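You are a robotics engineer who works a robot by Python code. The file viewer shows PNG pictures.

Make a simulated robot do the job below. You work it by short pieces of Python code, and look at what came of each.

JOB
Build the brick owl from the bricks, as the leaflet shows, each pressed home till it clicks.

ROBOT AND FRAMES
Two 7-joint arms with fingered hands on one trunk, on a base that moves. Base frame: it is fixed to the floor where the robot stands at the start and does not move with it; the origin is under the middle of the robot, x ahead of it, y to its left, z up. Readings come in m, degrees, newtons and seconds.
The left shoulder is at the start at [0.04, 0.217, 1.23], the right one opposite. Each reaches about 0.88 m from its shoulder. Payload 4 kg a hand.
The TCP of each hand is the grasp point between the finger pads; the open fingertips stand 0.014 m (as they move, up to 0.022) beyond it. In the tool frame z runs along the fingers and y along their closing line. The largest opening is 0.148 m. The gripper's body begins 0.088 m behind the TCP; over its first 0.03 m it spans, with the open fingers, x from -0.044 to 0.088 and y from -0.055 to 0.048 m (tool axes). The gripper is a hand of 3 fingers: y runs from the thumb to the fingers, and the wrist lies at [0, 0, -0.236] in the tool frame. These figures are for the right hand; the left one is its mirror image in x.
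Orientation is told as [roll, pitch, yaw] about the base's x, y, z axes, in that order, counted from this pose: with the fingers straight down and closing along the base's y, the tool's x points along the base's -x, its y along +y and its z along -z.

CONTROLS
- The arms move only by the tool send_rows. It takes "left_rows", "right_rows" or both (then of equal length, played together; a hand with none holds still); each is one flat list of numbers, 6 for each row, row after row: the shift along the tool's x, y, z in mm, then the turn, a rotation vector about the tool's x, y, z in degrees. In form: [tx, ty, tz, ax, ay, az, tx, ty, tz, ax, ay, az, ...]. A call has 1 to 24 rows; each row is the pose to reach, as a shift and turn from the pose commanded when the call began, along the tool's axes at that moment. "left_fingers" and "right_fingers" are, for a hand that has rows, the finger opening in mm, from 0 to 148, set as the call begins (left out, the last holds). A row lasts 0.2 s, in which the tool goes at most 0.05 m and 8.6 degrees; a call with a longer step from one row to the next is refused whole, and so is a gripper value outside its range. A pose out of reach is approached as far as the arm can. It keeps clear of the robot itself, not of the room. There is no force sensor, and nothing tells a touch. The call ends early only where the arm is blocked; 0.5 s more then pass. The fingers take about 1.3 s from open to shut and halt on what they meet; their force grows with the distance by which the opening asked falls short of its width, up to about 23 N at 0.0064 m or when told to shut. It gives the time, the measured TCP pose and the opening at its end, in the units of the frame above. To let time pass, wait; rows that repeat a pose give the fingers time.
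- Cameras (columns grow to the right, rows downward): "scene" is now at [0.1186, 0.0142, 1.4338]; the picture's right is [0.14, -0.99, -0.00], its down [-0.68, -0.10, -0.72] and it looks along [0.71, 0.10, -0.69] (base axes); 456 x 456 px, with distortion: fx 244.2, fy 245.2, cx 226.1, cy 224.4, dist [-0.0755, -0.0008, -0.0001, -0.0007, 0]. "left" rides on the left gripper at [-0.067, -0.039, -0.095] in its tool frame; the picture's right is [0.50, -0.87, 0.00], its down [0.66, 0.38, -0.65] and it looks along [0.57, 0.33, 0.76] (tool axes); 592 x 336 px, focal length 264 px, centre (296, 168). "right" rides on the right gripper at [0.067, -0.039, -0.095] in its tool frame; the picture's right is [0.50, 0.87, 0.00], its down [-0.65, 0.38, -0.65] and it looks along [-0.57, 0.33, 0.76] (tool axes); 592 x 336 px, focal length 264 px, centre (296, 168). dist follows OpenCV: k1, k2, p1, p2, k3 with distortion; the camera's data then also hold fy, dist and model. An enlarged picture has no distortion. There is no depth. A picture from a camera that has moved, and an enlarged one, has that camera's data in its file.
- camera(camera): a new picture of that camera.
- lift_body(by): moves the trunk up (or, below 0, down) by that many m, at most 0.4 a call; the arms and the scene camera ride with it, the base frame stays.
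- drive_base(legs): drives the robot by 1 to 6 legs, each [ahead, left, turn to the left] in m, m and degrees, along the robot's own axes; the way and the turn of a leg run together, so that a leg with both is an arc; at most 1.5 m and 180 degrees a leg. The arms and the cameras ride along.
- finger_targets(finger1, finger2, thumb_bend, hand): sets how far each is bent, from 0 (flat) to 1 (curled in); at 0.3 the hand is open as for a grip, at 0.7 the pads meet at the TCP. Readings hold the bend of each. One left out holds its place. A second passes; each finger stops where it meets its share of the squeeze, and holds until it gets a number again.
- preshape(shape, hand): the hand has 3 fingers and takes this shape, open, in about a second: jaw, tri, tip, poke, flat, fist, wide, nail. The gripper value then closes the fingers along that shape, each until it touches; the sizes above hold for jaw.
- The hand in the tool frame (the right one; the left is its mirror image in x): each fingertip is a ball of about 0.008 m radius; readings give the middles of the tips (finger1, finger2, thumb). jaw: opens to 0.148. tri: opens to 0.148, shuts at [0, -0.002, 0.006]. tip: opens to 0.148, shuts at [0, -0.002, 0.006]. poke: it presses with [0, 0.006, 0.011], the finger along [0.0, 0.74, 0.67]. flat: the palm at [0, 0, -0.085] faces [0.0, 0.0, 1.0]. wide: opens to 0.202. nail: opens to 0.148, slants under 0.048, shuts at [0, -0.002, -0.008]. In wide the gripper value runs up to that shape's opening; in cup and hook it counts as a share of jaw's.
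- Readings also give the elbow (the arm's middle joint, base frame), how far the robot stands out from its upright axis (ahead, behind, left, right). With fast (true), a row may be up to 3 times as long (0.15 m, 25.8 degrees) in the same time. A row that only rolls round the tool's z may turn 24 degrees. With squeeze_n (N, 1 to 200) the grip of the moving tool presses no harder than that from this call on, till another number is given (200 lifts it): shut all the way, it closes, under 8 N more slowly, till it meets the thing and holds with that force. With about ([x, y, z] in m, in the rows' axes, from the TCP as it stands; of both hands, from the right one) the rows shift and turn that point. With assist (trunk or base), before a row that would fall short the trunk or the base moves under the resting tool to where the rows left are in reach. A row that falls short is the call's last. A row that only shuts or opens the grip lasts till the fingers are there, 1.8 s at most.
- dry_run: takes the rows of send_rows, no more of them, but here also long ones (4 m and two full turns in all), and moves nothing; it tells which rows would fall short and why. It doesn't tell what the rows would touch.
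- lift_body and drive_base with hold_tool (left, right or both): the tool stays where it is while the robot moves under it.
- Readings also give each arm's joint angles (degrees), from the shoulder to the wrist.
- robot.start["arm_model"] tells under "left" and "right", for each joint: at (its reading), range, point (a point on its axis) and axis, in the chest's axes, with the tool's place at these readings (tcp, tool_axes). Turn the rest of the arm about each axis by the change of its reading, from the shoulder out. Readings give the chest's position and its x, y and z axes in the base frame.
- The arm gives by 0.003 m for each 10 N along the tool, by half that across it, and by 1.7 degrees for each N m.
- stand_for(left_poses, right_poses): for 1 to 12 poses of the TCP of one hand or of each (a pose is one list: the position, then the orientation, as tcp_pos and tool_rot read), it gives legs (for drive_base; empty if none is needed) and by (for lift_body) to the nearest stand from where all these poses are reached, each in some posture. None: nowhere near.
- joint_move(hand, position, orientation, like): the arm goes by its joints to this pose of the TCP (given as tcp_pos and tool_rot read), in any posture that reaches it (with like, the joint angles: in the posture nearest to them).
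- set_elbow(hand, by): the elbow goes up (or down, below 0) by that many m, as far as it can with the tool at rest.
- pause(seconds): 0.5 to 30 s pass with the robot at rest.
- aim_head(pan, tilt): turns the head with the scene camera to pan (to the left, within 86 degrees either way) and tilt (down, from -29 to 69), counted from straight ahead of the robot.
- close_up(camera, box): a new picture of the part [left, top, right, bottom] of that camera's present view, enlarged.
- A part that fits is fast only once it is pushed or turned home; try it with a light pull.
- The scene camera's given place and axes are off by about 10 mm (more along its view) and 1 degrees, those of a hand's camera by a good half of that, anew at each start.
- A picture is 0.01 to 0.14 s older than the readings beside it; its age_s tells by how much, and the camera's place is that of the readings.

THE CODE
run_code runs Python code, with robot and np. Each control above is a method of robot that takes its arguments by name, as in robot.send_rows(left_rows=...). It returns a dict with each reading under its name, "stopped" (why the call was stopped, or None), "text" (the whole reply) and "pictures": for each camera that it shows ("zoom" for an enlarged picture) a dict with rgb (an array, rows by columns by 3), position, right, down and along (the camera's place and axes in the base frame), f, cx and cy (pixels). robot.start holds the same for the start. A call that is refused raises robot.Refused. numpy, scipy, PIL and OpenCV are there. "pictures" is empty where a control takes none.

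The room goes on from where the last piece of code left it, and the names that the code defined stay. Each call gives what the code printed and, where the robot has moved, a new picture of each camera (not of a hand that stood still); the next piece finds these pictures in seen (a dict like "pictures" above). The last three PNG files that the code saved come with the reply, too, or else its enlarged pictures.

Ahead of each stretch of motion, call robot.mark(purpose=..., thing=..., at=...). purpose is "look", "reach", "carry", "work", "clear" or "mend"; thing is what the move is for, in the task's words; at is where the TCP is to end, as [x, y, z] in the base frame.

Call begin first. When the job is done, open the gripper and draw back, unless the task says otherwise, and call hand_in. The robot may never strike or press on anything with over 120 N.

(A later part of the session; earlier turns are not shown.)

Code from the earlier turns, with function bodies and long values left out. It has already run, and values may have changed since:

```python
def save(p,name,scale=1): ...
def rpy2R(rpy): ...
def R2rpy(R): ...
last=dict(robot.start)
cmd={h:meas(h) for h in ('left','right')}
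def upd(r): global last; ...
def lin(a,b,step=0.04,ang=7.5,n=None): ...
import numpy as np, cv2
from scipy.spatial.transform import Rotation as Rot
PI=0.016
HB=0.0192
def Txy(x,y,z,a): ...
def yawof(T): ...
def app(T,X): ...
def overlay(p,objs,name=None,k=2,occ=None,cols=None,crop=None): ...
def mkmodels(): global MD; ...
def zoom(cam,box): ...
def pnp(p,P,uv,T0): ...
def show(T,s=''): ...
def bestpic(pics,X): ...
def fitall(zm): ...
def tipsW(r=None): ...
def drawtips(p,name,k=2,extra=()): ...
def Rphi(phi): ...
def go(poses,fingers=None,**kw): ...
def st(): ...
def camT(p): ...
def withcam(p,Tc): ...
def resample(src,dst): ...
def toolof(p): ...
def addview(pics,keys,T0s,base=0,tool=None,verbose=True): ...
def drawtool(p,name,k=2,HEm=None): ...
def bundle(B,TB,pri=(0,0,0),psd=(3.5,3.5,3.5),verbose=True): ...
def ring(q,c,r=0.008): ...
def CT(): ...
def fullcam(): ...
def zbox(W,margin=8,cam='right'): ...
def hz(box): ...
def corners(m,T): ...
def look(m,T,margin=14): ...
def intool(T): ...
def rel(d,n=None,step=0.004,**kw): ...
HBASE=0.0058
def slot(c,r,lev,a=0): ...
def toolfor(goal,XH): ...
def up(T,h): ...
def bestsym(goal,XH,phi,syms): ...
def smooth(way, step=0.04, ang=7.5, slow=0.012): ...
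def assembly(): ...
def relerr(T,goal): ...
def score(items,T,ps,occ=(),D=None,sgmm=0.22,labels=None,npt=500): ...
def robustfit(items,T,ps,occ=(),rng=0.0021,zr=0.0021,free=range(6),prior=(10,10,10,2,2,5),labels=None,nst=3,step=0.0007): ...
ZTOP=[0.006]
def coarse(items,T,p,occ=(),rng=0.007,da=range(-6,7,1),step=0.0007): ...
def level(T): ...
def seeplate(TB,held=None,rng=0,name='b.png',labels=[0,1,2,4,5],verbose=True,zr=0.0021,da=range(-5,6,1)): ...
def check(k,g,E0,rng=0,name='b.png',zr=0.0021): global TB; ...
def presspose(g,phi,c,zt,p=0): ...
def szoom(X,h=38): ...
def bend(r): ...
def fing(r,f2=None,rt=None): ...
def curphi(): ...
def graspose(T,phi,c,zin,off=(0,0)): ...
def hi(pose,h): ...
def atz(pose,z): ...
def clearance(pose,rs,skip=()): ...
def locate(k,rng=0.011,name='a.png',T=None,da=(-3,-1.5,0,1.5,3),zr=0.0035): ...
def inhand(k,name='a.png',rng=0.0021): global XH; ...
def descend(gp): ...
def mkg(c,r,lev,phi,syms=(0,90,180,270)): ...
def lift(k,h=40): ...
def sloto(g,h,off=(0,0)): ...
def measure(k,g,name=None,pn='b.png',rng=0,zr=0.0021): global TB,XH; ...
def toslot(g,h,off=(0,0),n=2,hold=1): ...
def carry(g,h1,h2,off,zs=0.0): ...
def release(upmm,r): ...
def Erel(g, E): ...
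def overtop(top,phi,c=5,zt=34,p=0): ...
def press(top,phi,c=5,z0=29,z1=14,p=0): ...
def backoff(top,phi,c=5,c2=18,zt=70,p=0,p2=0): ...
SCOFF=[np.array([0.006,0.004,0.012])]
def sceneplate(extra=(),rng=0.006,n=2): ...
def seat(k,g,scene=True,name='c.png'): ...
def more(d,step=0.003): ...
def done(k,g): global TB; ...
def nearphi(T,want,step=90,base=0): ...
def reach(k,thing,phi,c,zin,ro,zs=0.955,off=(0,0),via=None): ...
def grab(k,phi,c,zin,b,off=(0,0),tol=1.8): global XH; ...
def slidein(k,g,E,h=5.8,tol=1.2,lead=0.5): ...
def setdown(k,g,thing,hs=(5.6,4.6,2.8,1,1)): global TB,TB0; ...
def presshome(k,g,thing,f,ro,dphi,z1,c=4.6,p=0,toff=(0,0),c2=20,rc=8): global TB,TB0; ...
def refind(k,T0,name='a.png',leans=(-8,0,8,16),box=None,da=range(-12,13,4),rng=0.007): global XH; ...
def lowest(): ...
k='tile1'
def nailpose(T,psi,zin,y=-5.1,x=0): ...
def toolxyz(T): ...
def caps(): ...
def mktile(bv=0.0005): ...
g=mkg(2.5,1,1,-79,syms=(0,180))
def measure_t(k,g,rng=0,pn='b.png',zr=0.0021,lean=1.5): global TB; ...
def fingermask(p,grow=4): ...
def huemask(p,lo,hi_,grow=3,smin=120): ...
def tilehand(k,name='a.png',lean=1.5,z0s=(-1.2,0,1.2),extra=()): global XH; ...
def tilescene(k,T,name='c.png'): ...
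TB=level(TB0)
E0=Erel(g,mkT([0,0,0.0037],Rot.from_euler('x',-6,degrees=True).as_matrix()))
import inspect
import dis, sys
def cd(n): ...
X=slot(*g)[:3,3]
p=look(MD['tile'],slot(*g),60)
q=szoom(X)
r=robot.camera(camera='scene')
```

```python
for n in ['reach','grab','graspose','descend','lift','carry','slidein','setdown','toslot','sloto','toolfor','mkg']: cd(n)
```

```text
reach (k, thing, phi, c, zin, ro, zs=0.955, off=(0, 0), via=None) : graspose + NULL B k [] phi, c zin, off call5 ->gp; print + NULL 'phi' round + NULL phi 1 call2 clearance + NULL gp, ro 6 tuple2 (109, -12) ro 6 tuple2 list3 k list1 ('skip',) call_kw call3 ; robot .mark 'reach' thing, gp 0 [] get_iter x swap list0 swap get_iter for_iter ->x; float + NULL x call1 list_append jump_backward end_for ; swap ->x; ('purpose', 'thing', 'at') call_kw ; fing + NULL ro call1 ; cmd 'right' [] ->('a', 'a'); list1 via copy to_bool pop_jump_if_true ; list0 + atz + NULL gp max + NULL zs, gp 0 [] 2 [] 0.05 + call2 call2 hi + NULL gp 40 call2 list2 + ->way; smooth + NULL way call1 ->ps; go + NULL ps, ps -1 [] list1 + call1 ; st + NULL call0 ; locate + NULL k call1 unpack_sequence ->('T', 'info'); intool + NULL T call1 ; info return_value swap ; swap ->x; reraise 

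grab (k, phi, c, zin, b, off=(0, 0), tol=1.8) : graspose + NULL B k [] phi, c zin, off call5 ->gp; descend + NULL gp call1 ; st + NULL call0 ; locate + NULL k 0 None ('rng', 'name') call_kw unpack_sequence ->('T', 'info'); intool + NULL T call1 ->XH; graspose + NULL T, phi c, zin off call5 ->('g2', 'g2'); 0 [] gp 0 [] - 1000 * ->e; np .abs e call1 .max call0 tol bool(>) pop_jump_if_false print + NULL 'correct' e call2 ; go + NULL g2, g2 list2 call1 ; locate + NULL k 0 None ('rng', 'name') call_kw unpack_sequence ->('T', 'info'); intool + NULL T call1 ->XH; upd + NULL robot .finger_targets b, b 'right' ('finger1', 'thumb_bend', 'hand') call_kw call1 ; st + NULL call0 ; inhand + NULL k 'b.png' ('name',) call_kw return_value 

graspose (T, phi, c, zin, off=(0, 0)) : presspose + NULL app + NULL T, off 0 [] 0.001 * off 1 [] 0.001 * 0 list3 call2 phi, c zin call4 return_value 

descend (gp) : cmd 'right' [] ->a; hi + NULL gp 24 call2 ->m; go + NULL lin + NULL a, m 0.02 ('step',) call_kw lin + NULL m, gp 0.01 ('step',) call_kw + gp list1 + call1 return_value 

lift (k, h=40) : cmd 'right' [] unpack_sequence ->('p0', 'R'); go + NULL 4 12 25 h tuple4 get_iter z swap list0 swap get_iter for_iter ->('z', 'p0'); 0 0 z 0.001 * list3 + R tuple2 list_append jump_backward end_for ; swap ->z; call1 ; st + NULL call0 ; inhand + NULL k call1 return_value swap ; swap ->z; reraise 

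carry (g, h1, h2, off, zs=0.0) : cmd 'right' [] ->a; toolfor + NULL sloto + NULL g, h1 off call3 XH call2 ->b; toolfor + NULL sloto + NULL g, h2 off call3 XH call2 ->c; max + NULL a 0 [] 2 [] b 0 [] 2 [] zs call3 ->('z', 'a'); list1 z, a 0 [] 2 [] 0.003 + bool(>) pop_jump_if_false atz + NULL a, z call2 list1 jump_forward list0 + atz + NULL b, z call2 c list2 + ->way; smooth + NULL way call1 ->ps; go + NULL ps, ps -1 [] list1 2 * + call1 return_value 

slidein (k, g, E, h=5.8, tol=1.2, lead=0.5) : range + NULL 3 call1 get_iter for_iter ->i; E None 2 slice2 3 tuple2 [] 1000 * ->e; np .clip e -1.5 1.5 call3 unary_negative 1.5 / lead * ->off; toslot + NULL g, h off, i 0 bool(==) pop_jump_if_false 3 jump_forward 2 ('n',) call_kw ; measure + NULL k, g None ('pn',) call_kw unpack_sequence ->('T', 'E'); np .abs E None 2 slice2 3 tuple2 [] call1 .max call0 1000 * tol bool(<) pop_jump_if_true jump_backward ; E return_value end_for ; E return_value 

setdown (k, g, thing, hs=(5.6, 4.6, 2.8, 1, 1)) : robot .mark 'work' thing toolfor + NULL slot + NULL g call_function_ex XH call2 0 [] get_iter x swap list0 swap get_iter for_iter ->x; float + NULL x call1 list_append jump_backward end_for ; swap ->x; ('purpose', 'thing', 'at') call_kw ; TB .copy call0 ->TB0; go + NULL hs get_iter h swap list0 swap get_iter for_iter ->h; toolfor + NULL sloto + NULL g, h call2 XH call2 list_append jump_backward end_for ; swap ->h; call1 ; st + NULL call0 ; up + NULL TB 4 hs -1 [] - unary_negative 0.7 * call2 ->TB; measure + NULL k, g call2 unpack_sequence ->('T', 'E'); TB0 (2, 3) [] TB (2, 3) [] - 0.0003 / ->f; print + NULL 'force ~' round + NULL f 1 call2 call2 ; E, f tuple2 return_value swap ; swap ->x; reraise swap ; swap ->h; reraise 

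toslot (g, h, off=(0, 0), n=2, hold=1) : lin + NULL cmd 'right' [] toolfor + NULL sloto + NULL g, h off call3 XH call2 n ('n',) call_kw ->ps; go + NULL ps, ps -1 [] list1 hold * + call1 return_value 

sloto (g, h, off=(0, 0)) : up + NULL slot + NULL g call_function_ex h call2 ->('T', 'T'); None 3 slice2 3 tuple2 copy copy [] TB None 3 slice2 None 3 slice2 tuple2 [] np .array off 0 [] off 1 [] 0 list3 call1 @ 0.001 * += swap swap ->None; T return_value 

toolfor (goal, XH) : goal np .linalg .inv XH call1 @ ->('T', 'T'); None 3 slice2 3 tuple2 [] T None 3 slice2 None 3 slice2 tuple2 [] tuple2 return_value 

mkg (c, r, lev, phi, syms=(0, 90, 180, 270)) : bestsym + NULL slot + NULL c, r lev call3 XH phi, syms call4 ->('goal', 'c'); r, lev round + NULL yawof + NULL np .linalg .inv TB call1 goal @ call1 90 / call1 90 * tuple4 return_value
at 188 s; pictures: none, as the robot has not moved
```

```python
for n in ['measure','nailpose','tilehand','measure_t','tilescene','seeplate','relerr','intool']: cd(n)
print(last.keys())
print(last['right_fingertips'])
```

```text
measure (k, g, name=None, pn='b.png', rng=0, zr=0.0021) : inhand + NULL k, name 0.0014 ('name', 'rng') call_kw unpack_sequence ->('T', 'info'); seeplate + NULL TB MD kinds k [] [] T tuple2 rng, pn zr ('rng', 'name', 'zr') call_kw ->TB; np .linalg .inv slot + NULL list0 g None 3 binary_slice list_extend 0 list_append call_intrinsic_1 call_function_ex call1 T @ Txy + NULL 0 0 0 g 3 [] unary_negative call4 @ ->E; print + NULL '  brick vs slot (plate axes): mm' E None 3 slice2 3 tuple2 [] 1000 * .round 2 call1 'deg' Rot .from_matrix E None 3 slice2 None 3 slice2 tuple2 [] call1 .as_rotvec True ('degrees',) call_kw .round 2 call1 call4 ; T, E tuple2 return_value 

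nailpose (T, psi, zin, y=-5.1, x=0) : rpy2R + NULL 0 0 psi list3 call1 ->('R', 'T'); None 3 slice2 3 tuple2 [] R np .array x, y zin list3 call1 @ 0.001 * - R tuple2 return_value 

tilehand (k, name='a.png', lean=1.5, z0s=(-1.2, 0, 1.2), extra=()) : MD kinds k [] [] ->m; CT + NULL call0 XH @ ->T; list0 ->ps; (0, 0.3) get_iter for_iter ->d; zbox + NULL corners + NULL m, T call2 10 call2 ->b; hz + NULL b 0 [] d + b 1 [] d + b 2 [] d + b 3 [] d + list4 call1 ->('p', 'p'); 'caps' [] None None 3 slice3 [] get_iter a b_ r swap list0 swap get_iter for_iter unpack_sequence ->('a', 'b_'); ->('r', 'a'); b_ 0.0092 tuple3 list_append jump_backward end_for ; swap ->r; ->b_; ->a; p 'caps' ->None; ps .append p call1 ; jump_backward end_for ; ps 0 [] 'position' [] ->('C', 'T'); None 3 slice2 3 tuple2 [] C - np .linalg .norm T None 3 slice2 3 tuple2 [] C - call1 / ->d; None ->best; coarse + NULL m np .eye 4 call1 tuple2 list1 T, ps 0 [] 0.0012 (-2, -1, 0, 1, 2) 0.0003 ('rng', 'da', 'step') call_kw ->T; z0s get_iter for_iter ->z0; T .copy call0 ->T1; T1 None 3 slice2 3 tuple2 copy copy [] d z0 * 0.001 * += swap swap ->None; fit + NULL m T1 ps list + NULL extra call1 + range + NULL 6 call1 (0.6, 0.45, 0.35, 0.3, 0.3) 3 3 3 lean, lean 5 tuple6 ('free', 'rgs', 'prior') call_kw unpack_sequence ->T1; ->info; score + NULL m np .eye 4 call1 tuple2 list1 T1 ps 0.12 ('sgmm',) call_kw 0 [] ->s; best pop_jump_if_none s best 0 [] bool(>) pop_jump_if_true jump_backward s T1 info tuple3 ->best; jump_backward end_for ; print + NULL k round + NULL best 0 [] 3 call2 best 2 [] call3 ; intool + NULL best 1 [] call1 ->XH; toolxyz + NULL best 1 [] call1 ; name to_bool pop_jump_if_false overlay + NULL ps 0 [] m, best 1 [] tuple2 list1 name 2 ('k',) call_kw ; best 1 [] best 2 [] tuple2 return_value swap ; swap ->r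; ->b_; ->a; reraise 

measure_t (k, g, rng=0, pn='b.png', zr=0.0021, lean=1.5) : tilehand + NULL k, lean ('lean',) call_kw unpack_sequence ->('T', 'info'); seeplate + NULL TB MD kinds k [] [] T tuple2 rng, pn zr ('rng', 'name', 'zr') call_kw ->TB; np .linalg .inv slot + NULL list0 g None 3 binary_slice list_extend 0 list_append call_intrinsic_1 call_function_ex call1 T @ Txy + NULL 0 0 0 g 3 [] unary_negative call4 @ ->E; print + NULL '  brick vs slot (plate axes): mm' E None 3 slice2 3 tuple2 [] 1000 * .round 2 call1 'deg' Rot .from_matrix E None 3 slice2 None 3 slice2 tuple2 [] call1 .as_rotvec True ('degrees',) call_kw .round 2 call1 call4 ; T, E tuple2 return_value 

tilescene (k, T, name='c.png') : sceneplate + NULL MD kinds k [] [] np .linalg .inv TB call1 T @ tuple2 list1 call1 unpack_sequence ->('Ts_', 'ps'); ->info; dict + NULL ps 0 [] call1 ->q; list0 q 'caps' ->None; Ts_ np .linalg .inv TB call1 @ T @ ->X; proj + NULL q, X None 3 slice2 3 tuple2 [] call2 8 * unpack_sequence ->('u', 'v'); overlay + NULL q MD kinds k [] [] X tuple2 list1 name 8 max + NULL 0 int + NULL u 500 - call1 call2 max + NULL 0 int + NULL v 400 - call1 call2 int + NULL u 600 + call1 int + NULL v 400 + call1 tuple4 ('k', 'crop') call_kw ; return_const 

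seeplate (TB, held=None, rng=0, name='b.png', labels=[0, 1, 2, 4, 5], verbose=True, zr=0.0021, da=range(-5, 6)) : held to_bool pop_jump_if_false held list1 jump_forward list0 ->occ; list0 ->ps; rng 0.003 bool(>) pop_jump_if_false np .vstack assembly + NULL call0 get_iter m To swap list0 swap get_iter for_iter unpack_sequence ->('m', 'To'); corners + NULL m, TB To @ call2 list_append jump_backward end_for ; swap ->To; ->m; call1 ->W; coarse + NULL assembly + NULL call0 TB hz + NULL zbox + NULL W 15 call2 call1 occ, rng da ('rng', 'da') call_kw ->TB; (-1, 1) get_iter for_iter ->sx; (-1, 1) get_iter for_iter ->sy; ps .append hz + NULL zbox + NULL app + NULL TB (0, 1) get_iter x y z swap list0 swap get_iter for_iter ->x; (0, 1) get_iter get_iter for_iter ->y; 0.006 ZTOP 0 [] tuple2 get_iter get_iter for_iter ->z; x, sx * 0.064 * y sy * 0.048 * z tuple3 list_append jump_backward end_for ; jump_backward end_for ; jump_backward end_for ; swap ->z; ->y; ->x; call2 4 call2 call1 call1 ; jump_backward end_for ; jump_backward end_for ; robustfit + NULL assembly + NULL call0 TB, ps occ 0.0021 zr, labels ('rng', 'zr', 'labels') call_kw unpack_sequence ->T; ->info; verbose to_bool pop_jump_if_false show + NULL T 'plate' call2 ; print + NULL '  ' info call2 ; name to_bool pop_jump_if_false np .vstack assembly + NULL call0 get_iter m To swap list0 swap get_iter for_iter unpack_sequence ->('m', 'To'); corners + NULL m T To @ call2 list_append jump_backward end_for ; swap ->To; ->m; occ get_iter o swap list0 swap get_iter for_iter ->o; corners + NULL o call_function_ex list_append jump_backward end_for ; swap ->o; + call1 ->W; hz + NULL zbox + NULL W 4 call2 call1 ->pw; overlay + NULL pw assembly + NULL call0 get_iter m To swap list0 swap get_iter for_iter unpack_sequence ->('m', 'To'); m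 T To @ tuple2 list_append jump_backward end_for ; swap ->To; ->m; occ + name 2.4 (255, 0, 0) list1 len + NULL assembly + NULL call0 call1 * (0, 0, 255) list1 + ('k', 'cols') call_kw ; T return_value swap ; swap ->To; ->m; reraise swap ; swap ->z; ->y; ->x; reraise swap ; swap ->To; ->m; reraise swap ; swap ->o; reraise swap ; swap ->To; ->m; reraise 

relerr (T, goal) : np .linalg .inv goal call1 T @ ->E; print + NULL '  brick vs slot: mm' E None 3 slice2 3 tuple2 [] 1000 * .round 2 call1 'deg' Rot .from_matrix E None 3 slice2 None 3 slice2 tuple2 [] call1 .as_rotvec True ('degrees',) call_kw .round 2 call1 call4 ; E return_value 

intool (T) : np .linalg .inv CT + NULL call0 call1 T @ ->X; np .c_ EC EP list0 (0, 0, 1) list_extend tuple3 [] ->('G', 'G'); .T X None 3 slice2 3 tuple2 [] @ 1000 * ->('t', 'G'); .T X None 3 slice2 2 tuple2 [] @ ->up; G .T X None 3 slice2 0 tuple2 [] @ ->ax; print + NULL '  in hand: c %.2f p %.2f z %.2f | lean c %.2f p %.2f | x-axis %.2f' list0 t list_extend np .degrees up 0 [] call1 list_append np .degrees up 1 [] call1 list_append np .degrees np .arctan2 ax 1 [] ax 0 [] call2 call1 list_append call_intrinsic_1 % call1 ; X return_value 

dict_keys(['stopped', 'text', 'clock', 'left_tcp_pos', 'left_tool_rot', 'left_gripper_width', 'left_shape', 'left_bend', 'left_fingertips', 'left_joint angles', 'left_elbow', 'right_tcp_pos', 'right_tool_rot', 'right_gripper_width', 'right_shape', 'right_bend', 'right_fingertips', 'right_joint angles', 'right_elbow', 'trunk travel left (down, up)', 'robot x, y, heading', 'stands out', 'chest position', 'chest axes', 'head pan, tilt', 'pictures', 'arm_model', "left joints allow a turn about the tool's z of", "right joints allow a turn about the tool's z of"])
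[[0.0222, 0.0133, -0.0079], [-0.0225, 0.0132, -0.0072], [0.0, -0.0279, -0.0079]]
at 188 s; pictures: none, as the robot has not moved
```

```python
print(last['right_bend'],last['right_shape'])
top=app(slot(*g),[0,0,MD['tile'].h])
robot.mark(purpose='work',thing='yellow tile',at=[float(top[0]),float(top[1]),float(top[2]+0.015)])
p0,R0=cmd['right']
Rn=rpy2R([0,0,yawof(TB)+180])
# tool y points to the plate's front
def tilepress(top,zt,y=2.7,x=0,R=None):
    R=Rn if R is None else R
    return (top-R@np.array([x,y,zt])*1e-3,R)
tp=tilepress(top,36)
print(tp[0],R2rpy(Rn),TB[:3,:3].T@Rn[:,1])
go([(p0+[0,0,0.006],R0),(p0+[0,0,0.016],R0),(p0*0.5+tp[0]*0.5+[0,0,0.012],R0),tp,tp],squeeze_n=200)
upd(robot.preshape(shape='jaw',hand='right'))
st()
E0=Txy(0,0,0.004,0); E0[:3,:3]=Rot.from_rotvec([12,0,0],degrees=True).as_matrix()
E=check(k,g,E0,rng=0.005,name='a.png')
p=look(MD['tile'],slot(*g),40); save(p,'b.png',2)
q=szoom(top,25); save(q,'c.png',2)
```

```text
[0.65, 0.65, 0.53] nail
[0.68   0.3267 0.9224] [ 0.     0.    70.981] [ 0.9544 -0.2977 -0.0221]
Traceback (most recent call last):
  File "code99", line 12, in <module>
    go([(p0+[0,0,0.006],R0),(p0+[0,0,0.016],R0),(p0*0.5+tp[0]*0.5+[0,0,0.012],R0),tp,tp],squeeze_n=200)
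    ~~^^^^^^^^^^^^^^^^^^^^^^^^^^^^^^^^^^^^^^^^^^^^^^^^^^^^^^^^^^^^^^^^^^^^^^^^^^^^^^^^^^^^^^^^^^^^^^^^^
  File "code17", line 15, in go
    r=upd(robot.send_rows(**a)); cmd['right']=ch[-1]
          ~~~~~~~~~~~~~~~^^^^^
Refused: row 4 steps farther than a row can; nothing moved
at 188 s; pictures: scene
```

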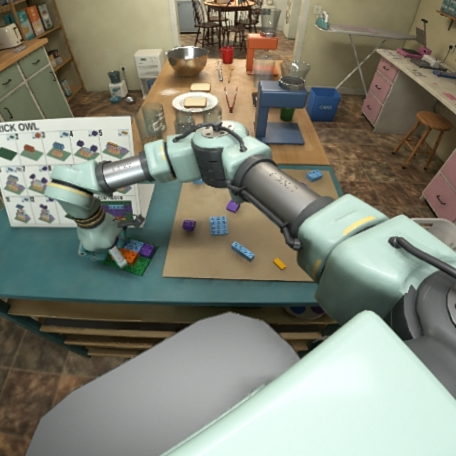

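```python
cd('rpy2R'); cd('R2rpy')
R0=np.diag([-1.,1.,-1.])
print(rpy2R([0,0,73]))
used=set()
import types
for n,v in list(globals().items()):
    if isinstance(v,types.FunctionType) and v.__globals__ is globals():
        def walk(c):
            for ins in dis.get_instructions(c):
                if ins.opname=='LOAD_GLOBAL': used.add(ins.argval)
            for cc in c.co_consts:
                if isinstance(cc,types.CodeType): walk(cc)
        walk(v.__code__)
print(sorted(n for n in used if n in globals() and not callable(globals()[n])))
print(HBASE,HB,PI,ZTOP,SCOFF)
```

```text
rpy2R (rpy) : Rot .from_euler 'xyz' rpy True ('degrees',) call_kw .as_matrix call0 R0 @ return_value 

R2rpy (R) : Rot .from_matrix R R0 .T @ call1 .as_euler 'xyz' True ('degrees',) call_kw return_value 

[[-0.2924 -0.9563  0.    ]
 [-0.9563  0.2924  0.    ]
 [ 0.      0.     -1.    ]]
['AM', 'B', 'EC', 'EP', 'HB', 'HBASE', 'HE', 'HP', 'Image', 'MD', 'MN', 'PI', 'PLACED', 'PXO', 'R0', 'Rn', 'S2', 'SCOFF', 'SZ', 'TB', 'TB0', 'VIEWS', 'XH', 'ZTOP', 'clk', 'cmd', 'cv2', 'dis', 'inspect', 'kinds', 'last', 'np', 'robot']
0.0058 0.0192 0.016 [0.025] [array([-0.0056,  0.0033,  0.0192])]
at 188 s; pictures: none, as the robot has not moved
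```

```python
def tilepress(top,zt,y=2.7,x=0):
    R=rpy2R([0,0,yawof(TB)+180])
    return (top-R@np.array([x,y,zt])*1e-3,R)
pa,Ra=cmd['right']
tp=tilepress(top,36)
print(tp[0],R2rpy(tp[1]),TB[:3,:3].T@tp[1][:,1])
assert (TB[:3,:3].T@tp[1][:,1])[1]<-0.99
go([(pa+[0,0,0.006],Ra),(pa+[0,0,0.016],Ra),(pa*0.5+tp[0]*0.5+[0,0,0.012],tp[1]),tp,tp],squeeze_n=200)
upd(robot.preshape(shape='jaw',hand='right'))
st()
E0=Txy(0,0,0.004,0); E0[:3,:3]=Rot.from_rotvec([12,0,0],degrees=True).as_matrix()
E=check(k,g,E0,rng=0.005,name='a.png')
p=look(MD['tile'],slot(*g),40); save(p,'b.png',2)
q=szoom(top,25); save(q,'c.png',2)
```

```text
[0.6808 0.3245 0.9224] [ 0.     0.    70.981] [-0.     -1.      0.0022]
tcp [680.4 324.2 924.3] err [-0.4 -0.3  1.9] roterr [-0.25  0.19 -0.08] rot [0.1, 0.3, 70.9] w 0.1454 bend [0.3, 0.3, 0.31]
 tips r [82.3 80.3 80.4] z [7.1 6.9 7.4] q [85.6, 8.1, -96.0, 76.5, -123.2, 99.2, 87.2] t 189.9
plate [696.3  302.13 855.99] [   0.29    0.12 -108.98]
   {'n': 3905, 'N': 3957, 'med': 0.071, 'inl': 0.81, 'sd': array([0.01, 0.02, 0.04, 0.04, 0.03, 0.02]), 'score': 0.289}
tile1 {'n': 328, 'N': 409, 'med': 0.045, 'inl': 0.77, 'sd': array([0.05, 0.26, 0.4 , 0.41, 0.52, 0.19]), 'score': 0.314}
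  brick vs slot: mm [-0.88 -0.38  4.33] deg [14.2   2.29  0.28]
at 190 s; pictures: scene, right, a.png, b.png, c.png
```

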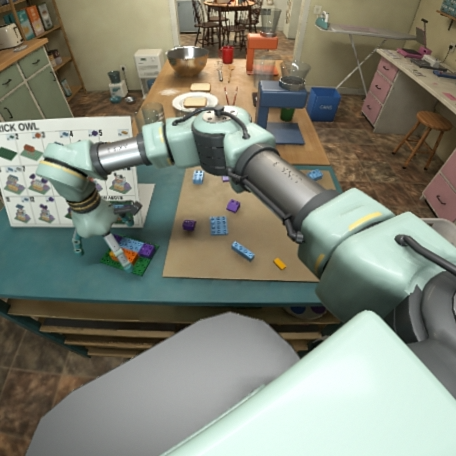

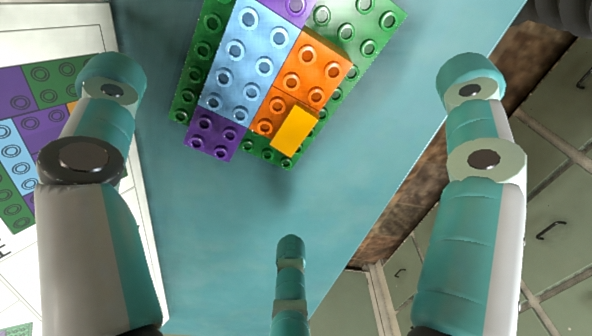

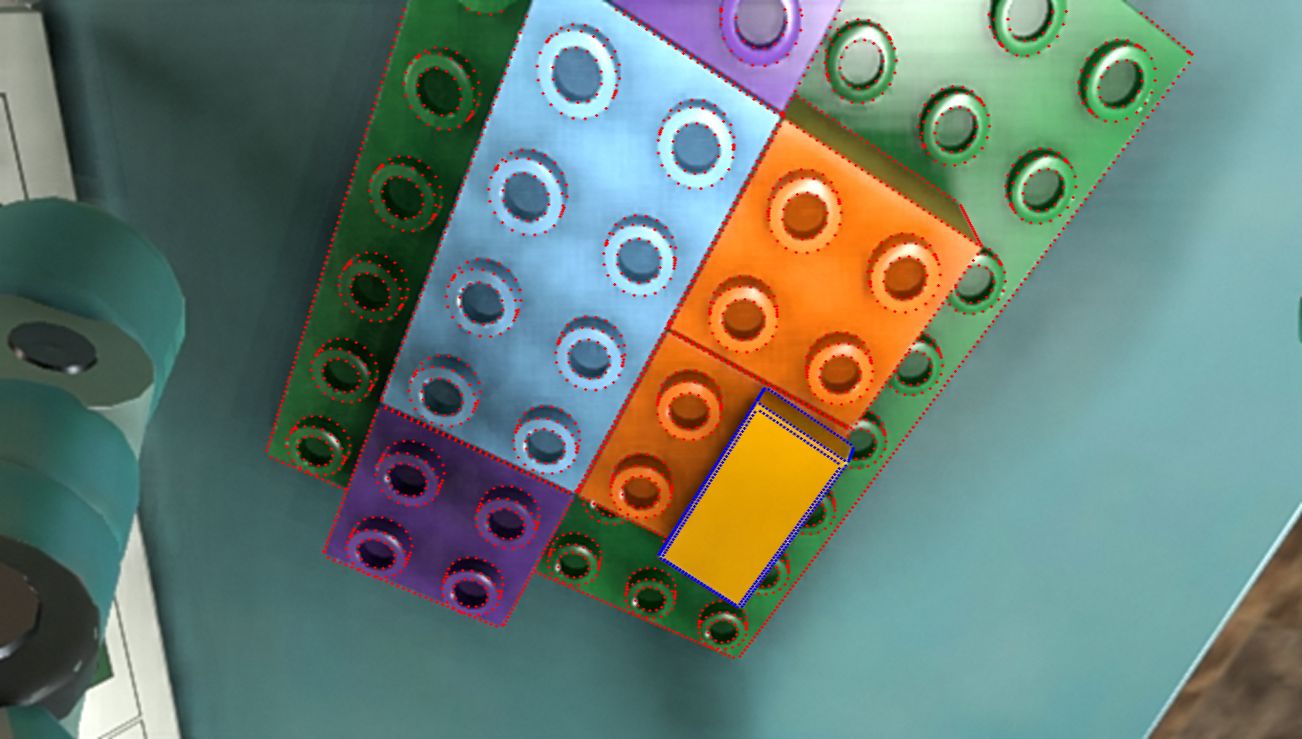

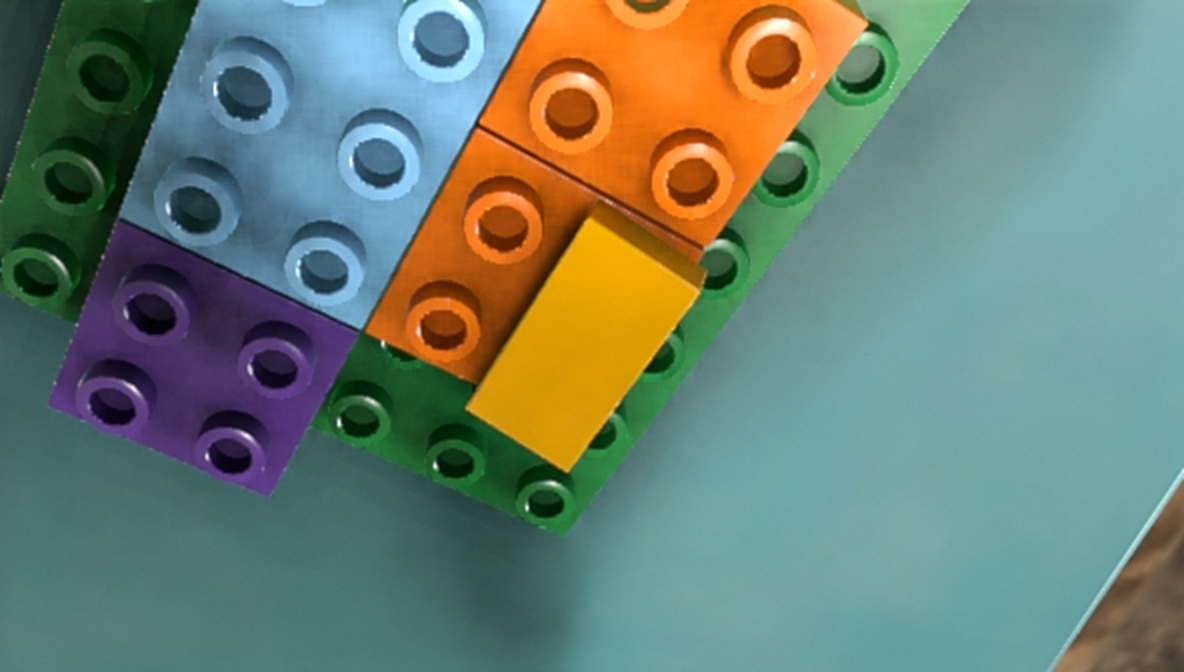

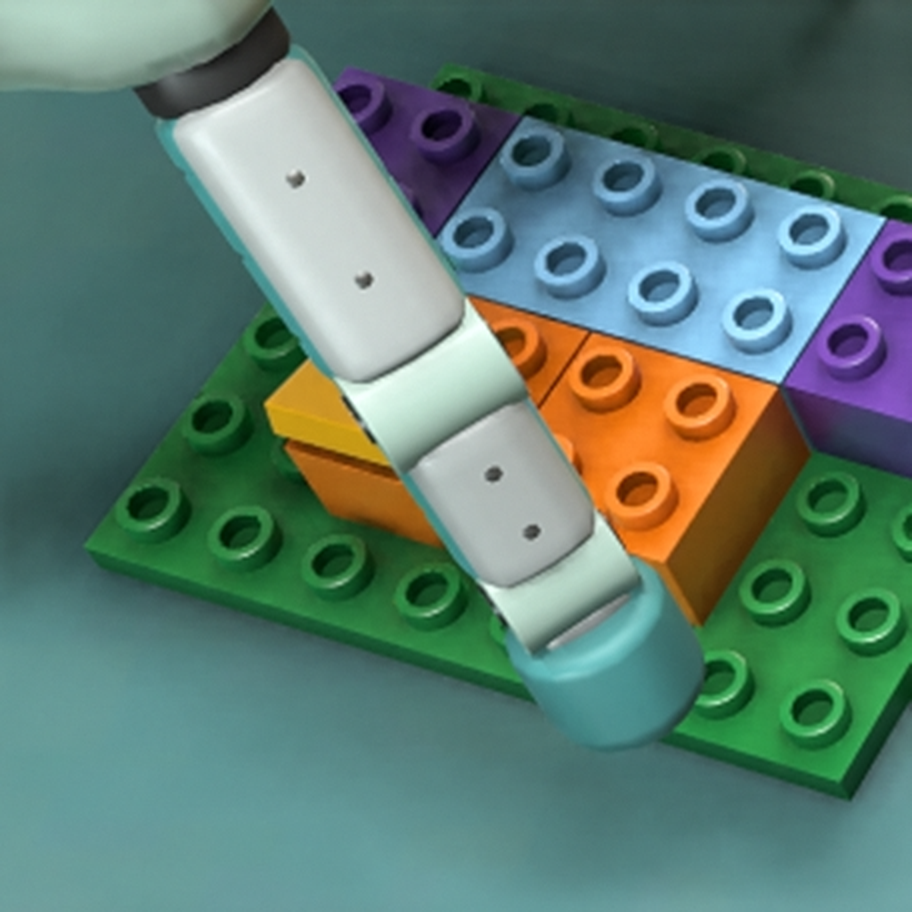

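```python
TB=level(TB); TB0=TB.copy()
top=app(slot(*g),[0,0,MD['tile'].h])
robot.mark(purpose='work',thing='yellow tile',at=[float(v) for v in tilepress(top,15,4.2)[0]])
go([tilepress(top,33,4.2)],fingers=0)
st()
```

```text
tcp [681.6 321.7 922.4] err [-1.2 -2.   2. ] roterr [-0.16  0.16 -0.12] rot [0.1, 0.2, 70.9] w 0.1296 bend [0.36, 0.36, 0.34]
 tips r [70.1 71.2 71.6] z [5.3 6.4 5.9] q [85.3, 8.4, -96.1, 76.5, -123.3, 98.9, 87.2] t 190.8
at 191 s; pictures: scene, right
```

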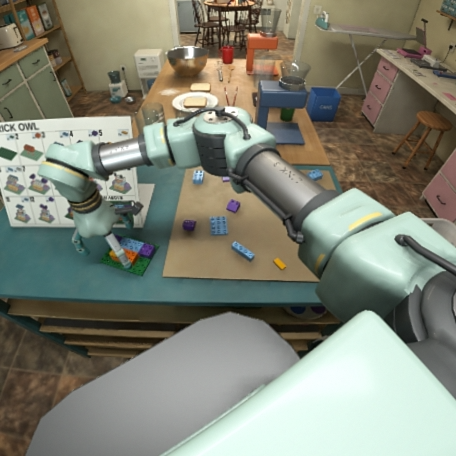

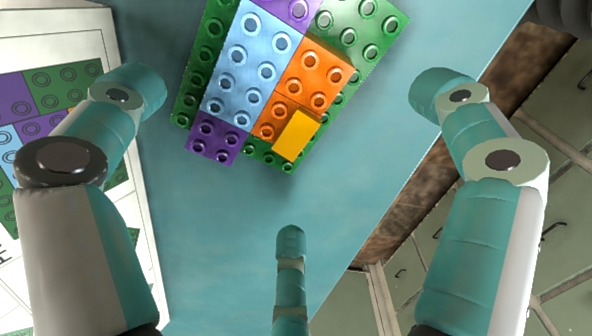

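```python
go([cmd['right']],fingers=0)
st(); print(last['right_fingertips'])
```

```text
tcp [681.5 321.8 922.4] err [-1.3 -1.9  2. ] roterr [-0.25  0.19 -0.12] rot [0.1, 0.3, 70.9] w 0.042 bend [0.6, 0.6, 0.58]
 tips r [27.9 27.4 30.2] z [5.7 6.3 6.2] q [85.3, 8.3, -96.1, 76.5, -123.3, 99.0, 87.2] t 193.9
[[0.024, 0.0142, 0.0057], [-0.0241, 0.0131, 0.0063], [-0.0001, -0.0302, 0.0062]]
at 194 s; pictures: scene, right
```

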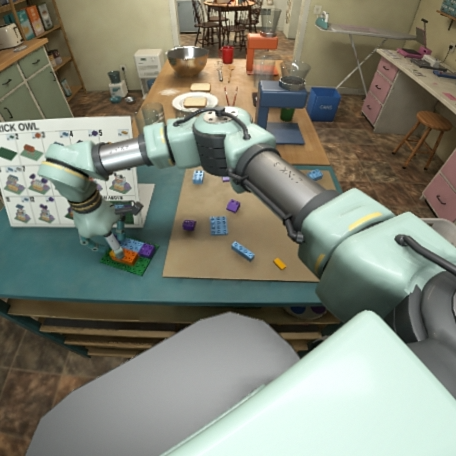

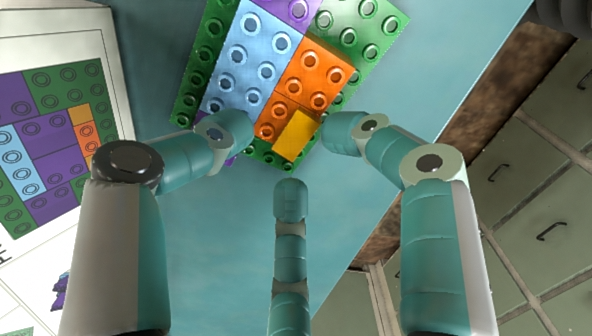

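```python
r=go([cmd['right']],fingers=0,squeeze_n=200)
st(); print(last['right_fingertips']); print(r['text'][:300])
```

```text
tcp [681.5 321.8 922.4] err [-1.3 -1.9  2. ] roterr [-0.16  0.16 -0.12] rot [0.1, 0.2, 70.9] w 0.0001 bend [0.71, 0.71, 0.7]
 tips r [5.7 5.2 6.5] z [6.1 5.7 5.9] q [85.3, 8.3, -96.1, 76.5, -123.3, 99.0, 87.2] t 195.9
[[0.0045, 0.0035, 0.0061], [-0.0042, 0.003, 0.0057], [0.0002, -0.0065, 0.0059]]
clock: 195.9
left_tcp_pos: [0.3174, 0.5997, 1.0944]
left_tool_rot: [-0.1, 0.1, 29.9]
left_gripper_width: 0.1478
left_shape: jaw
left_bend: [0.3, 0.3, 0.3]
left_fingertips: [[-0.0709, 0.041, 0.006], [0.0713, 0.0407, 0.0063], [-0.0001, -0.082, 0.0057]]
left_joint angles: [104.0, 80.3, -85.4, 117.8, -1
at 196 s; pictures: scene, right
```

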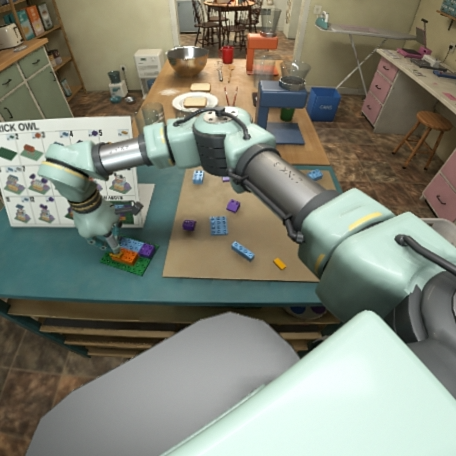

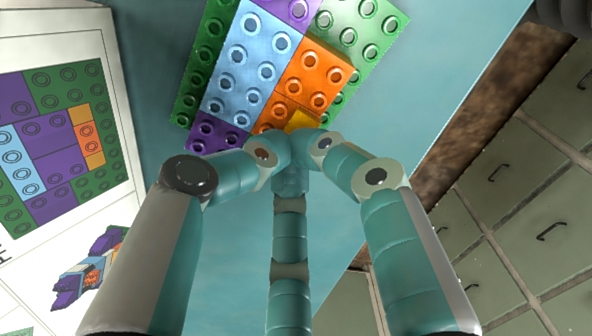

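```python
TBk=TB.copy()
TB=seeplate(TB,(MD['tile'],slot(*g)@E),name=None)
show(TBk,'before')
TB=level(TB); TB0=TB.copy()
top=app(slot(*g),[0,0,MD['tile'].h])
toolxyz(slot(*g))
```

```text
plate [696.81 302.86 856.39] [   0.24    0.16 -108.96]
   {'n': 3273, 'N': 3335, 'med': 0.072, 'inl': 0.8, 'sd': array([0.01, 0.03, 0.04, 0.05, 0.04, 0.02]), 'score': 0.293}
before [696.3  302.13 855.99] [   0.      0.   -108.98]
  tool xyz [-0.84  3.96 39.  ]
at 196 s; pictures: 648_zoom.png, 649_zoom.png, 650_zoom.png
```

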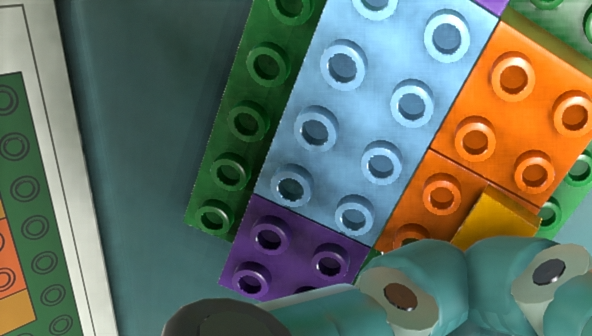

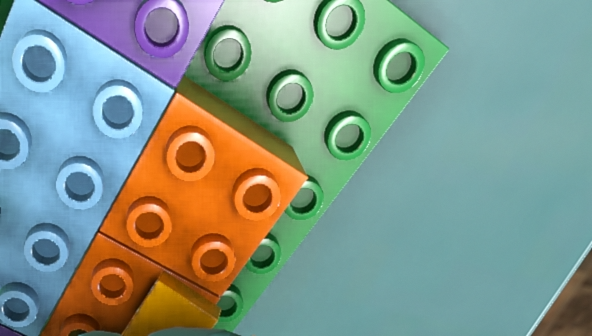

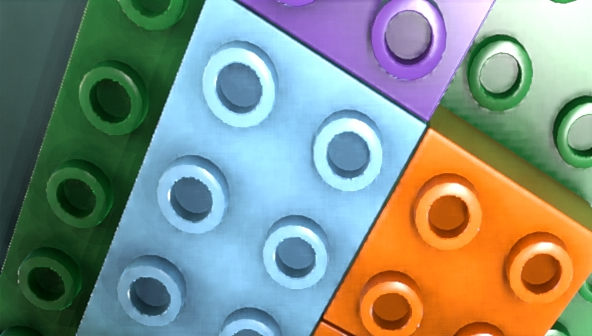

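```python
go([tilepress(top,z,3.0) for z in (29,26.5,24,21.5,19,16.5,14.5,14.5,14.5)])
st()
TBp=seeplate(up(TB,-3),(MD['tile'],slot(*g)),name='a.png',zr=0.0035)
print('force',(TB0[2,3]-TBp[2,3])/0.0003)
TBs=TB; TB=TBp; toolxyz(slot(*g)); TB=TBs
q=szoom(top,25); save(q,'c.png',2)
```

```text
tcp [681.6 323.8 907.2] err [-0.5 -1.   4.9] roterr [0.03 0.09 0.06] rot [0.1, 0.0, 71.1] w 0.0001 bend [0.71, 0.71, 0.7]
 tips r [5.7 5.2 6.5] z [6.1 5.7 5.9] q [83.8, 7.9, -96.4, 75.4, -123.9, 97.6, 87.3] t 197.8
plate [697.24 302.26 852.7 ] [   0.26    0.03 -108.98]
   {'n': 2976, 'N': 3051, 'med': 0.072, 'inl': 0.79, 'sd': array([0.02, 0.03, 0.04, 0.05, 0.04, 0.02]), 'score': 0.28}
force 12.313107638137016
  tool xyz [ 0.43  2.51 24.7 ]
at 198 s; pictures: scene, right, a.png, c.png
```

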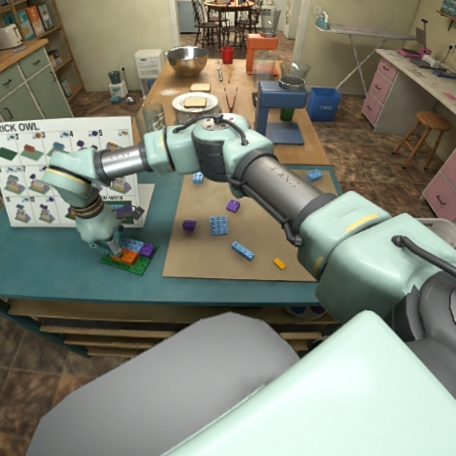

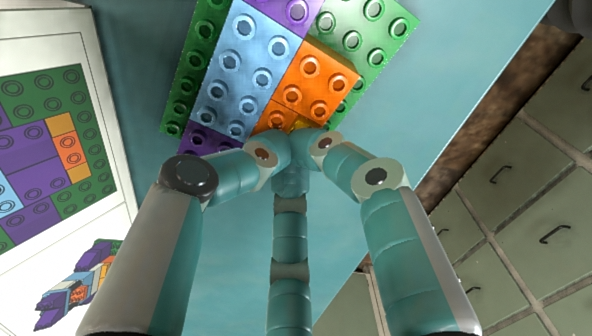

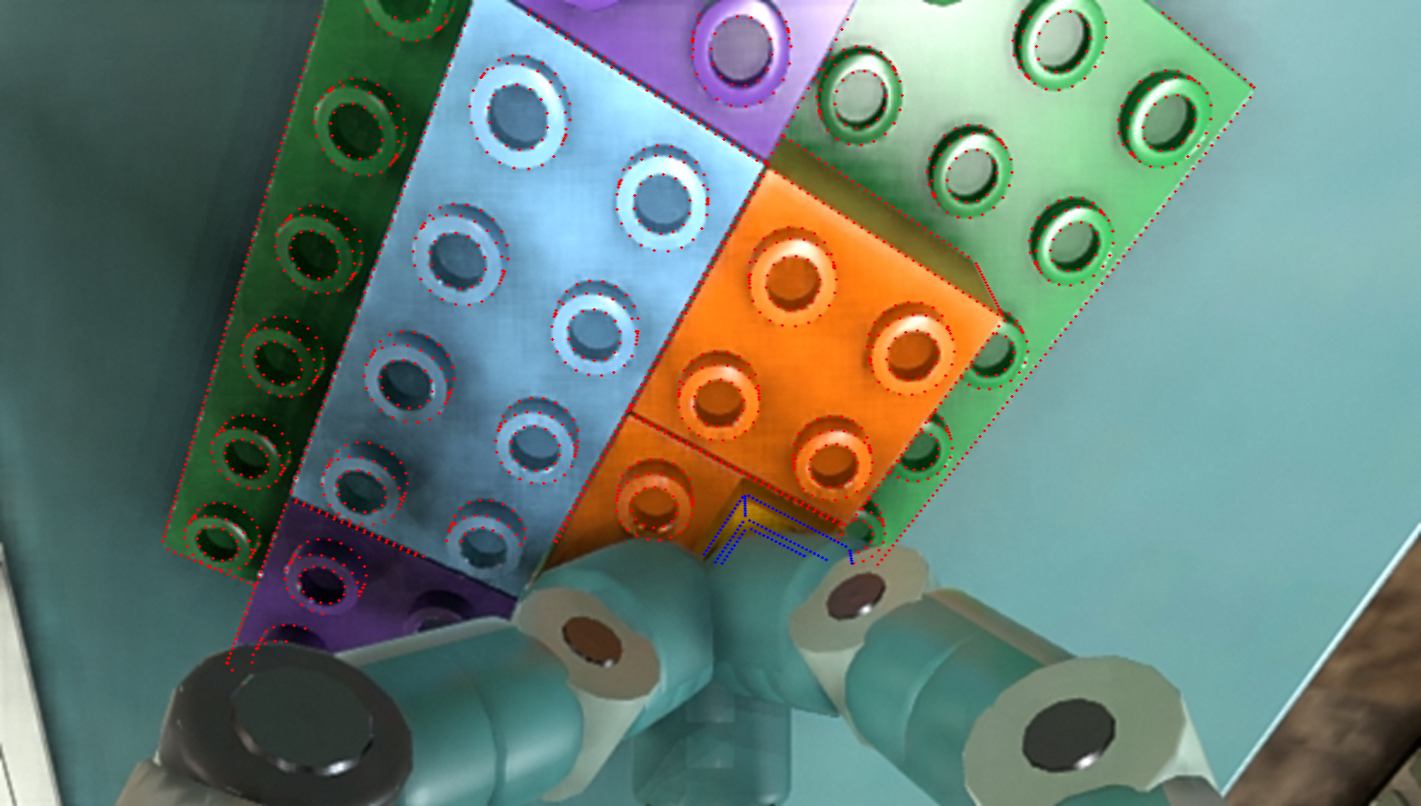

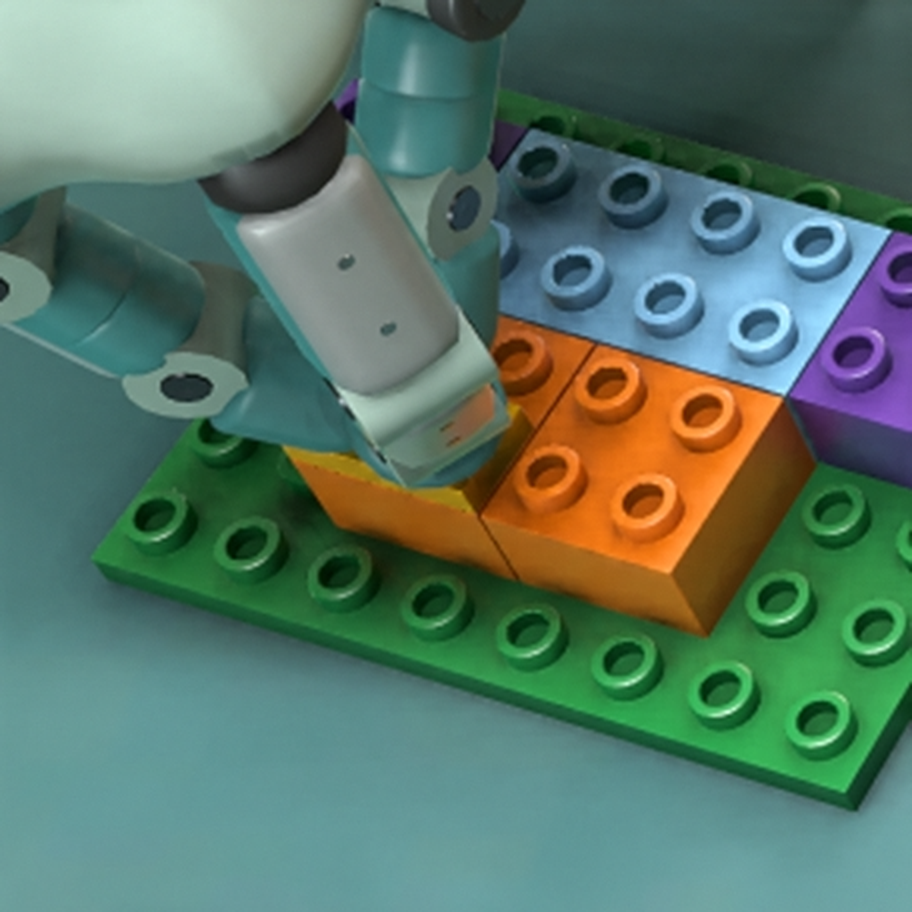

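```python
go([tilepress(top,z,3.0) for z in (12.5,11,11,11)])
st()
TBp=seeplate(up(TB,-6.5),(MD['tile'],up(slot(*g),-6.5)),name=None,zr=0.0035)
print('force',(TB0[2,3]-TBp[2,3])/0.0003)
TBs=TB; TB=TBp; toolxyz(slot(*g)); TB=TBs
end=presspose(top,yawof(TB)+30,14,62)
robot.mark(purpose='clear',thing='yellow tile',at=[float(v) for v in end[0]])
go([tilepress(top,z,3.0) for z in (18,26,34)]+lin(tilepress(top,34,3.0),end,step=0.016)+[end])
upd(robot.preshape(shape='nail',hand='right'))
st()
E=check(k,g,np.eye(4),rng=0.005)
print(seat(k,g))
```

```text
tcp [681.5 324.  907. ] err [-0.6 -0.8  8.2] roterr [0.13 0.06 0.06] rot [0.1, -0.1, 71.1] w 0.0001 bend [0.71, 0.71, 0.7]
 tips r [5.1 5.2 6.5] z [5.7 6.3 5.9] q [83.7, 7.8, -96.4, 75.1, -123.9, 97.5, 87.2] t 198.7
plate [697.39 302.03 849.44] [   0.29   -0.07 -108.96]
   {'n': 2919, 'N': 2992, 'med': 0.069, 'inl': 0.81, 'sd': array([0.02, 0.03, 0.04, 0.05, 0.04, 0.02]), 'score': 0.283}
force 23.17064706048274
  tool xyz [ 0.56  2.31 24.49]
tcp [675.6 339.8 950.5] err [-1.   0.3  0.7] roterr [-0.19  0.06  0.06] rot [0.0, 0.2, 71.1] w 0.1408 bend [0.33, 0.33, 0.32]
 tips r [74.6 75.9 76.6] z [8.9 8.9 8. ] q [88.4, 5.8, -95.5, 74.3, -121.5, 101.4, 86.1] t 201.3
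plate [697.18 302.35 855.92] [   0.33    0.14 -108.91]
   {'n': 3521, 'N': 3563, 'med': 0.077, 'inl': 0.8, 'sd': array([0.01, 0.03, 0.05, 0.05, 0.04, 0.02]), 'score': 0.284}
tile1 {'n': 344, 'N': 409, 'med': 0.047, 'inl': 0.71, 'sd': array([0.07, 0.19, 0.42, 0.57, 0.67, 0.19]), 'score': 0.261}
  brick vs slot: mm [-1.81 -0.74  4.82] deg [-0.3  -0.23 -0.11]
scene plate 0.118 0.57 [-0.0061  0.0029  0.0178]
  seat hand z 0.98 corners [0.91 1.01 0.95 1.06] n 392 med 0.105
  seat scene z 0.12 corners [-1.3   1.27 -1.04  1.53] n 215 med 0.142
  seat both z 0.73 corners [0.65 0.67 0.79 0.82] n 580 med 0.102
(np.float64(0.7331016060081463), array([0.6473, 0.6734, 0.7928, 0.8189]))
at 201 s; pictures: scene, right, b.png, c.png
```

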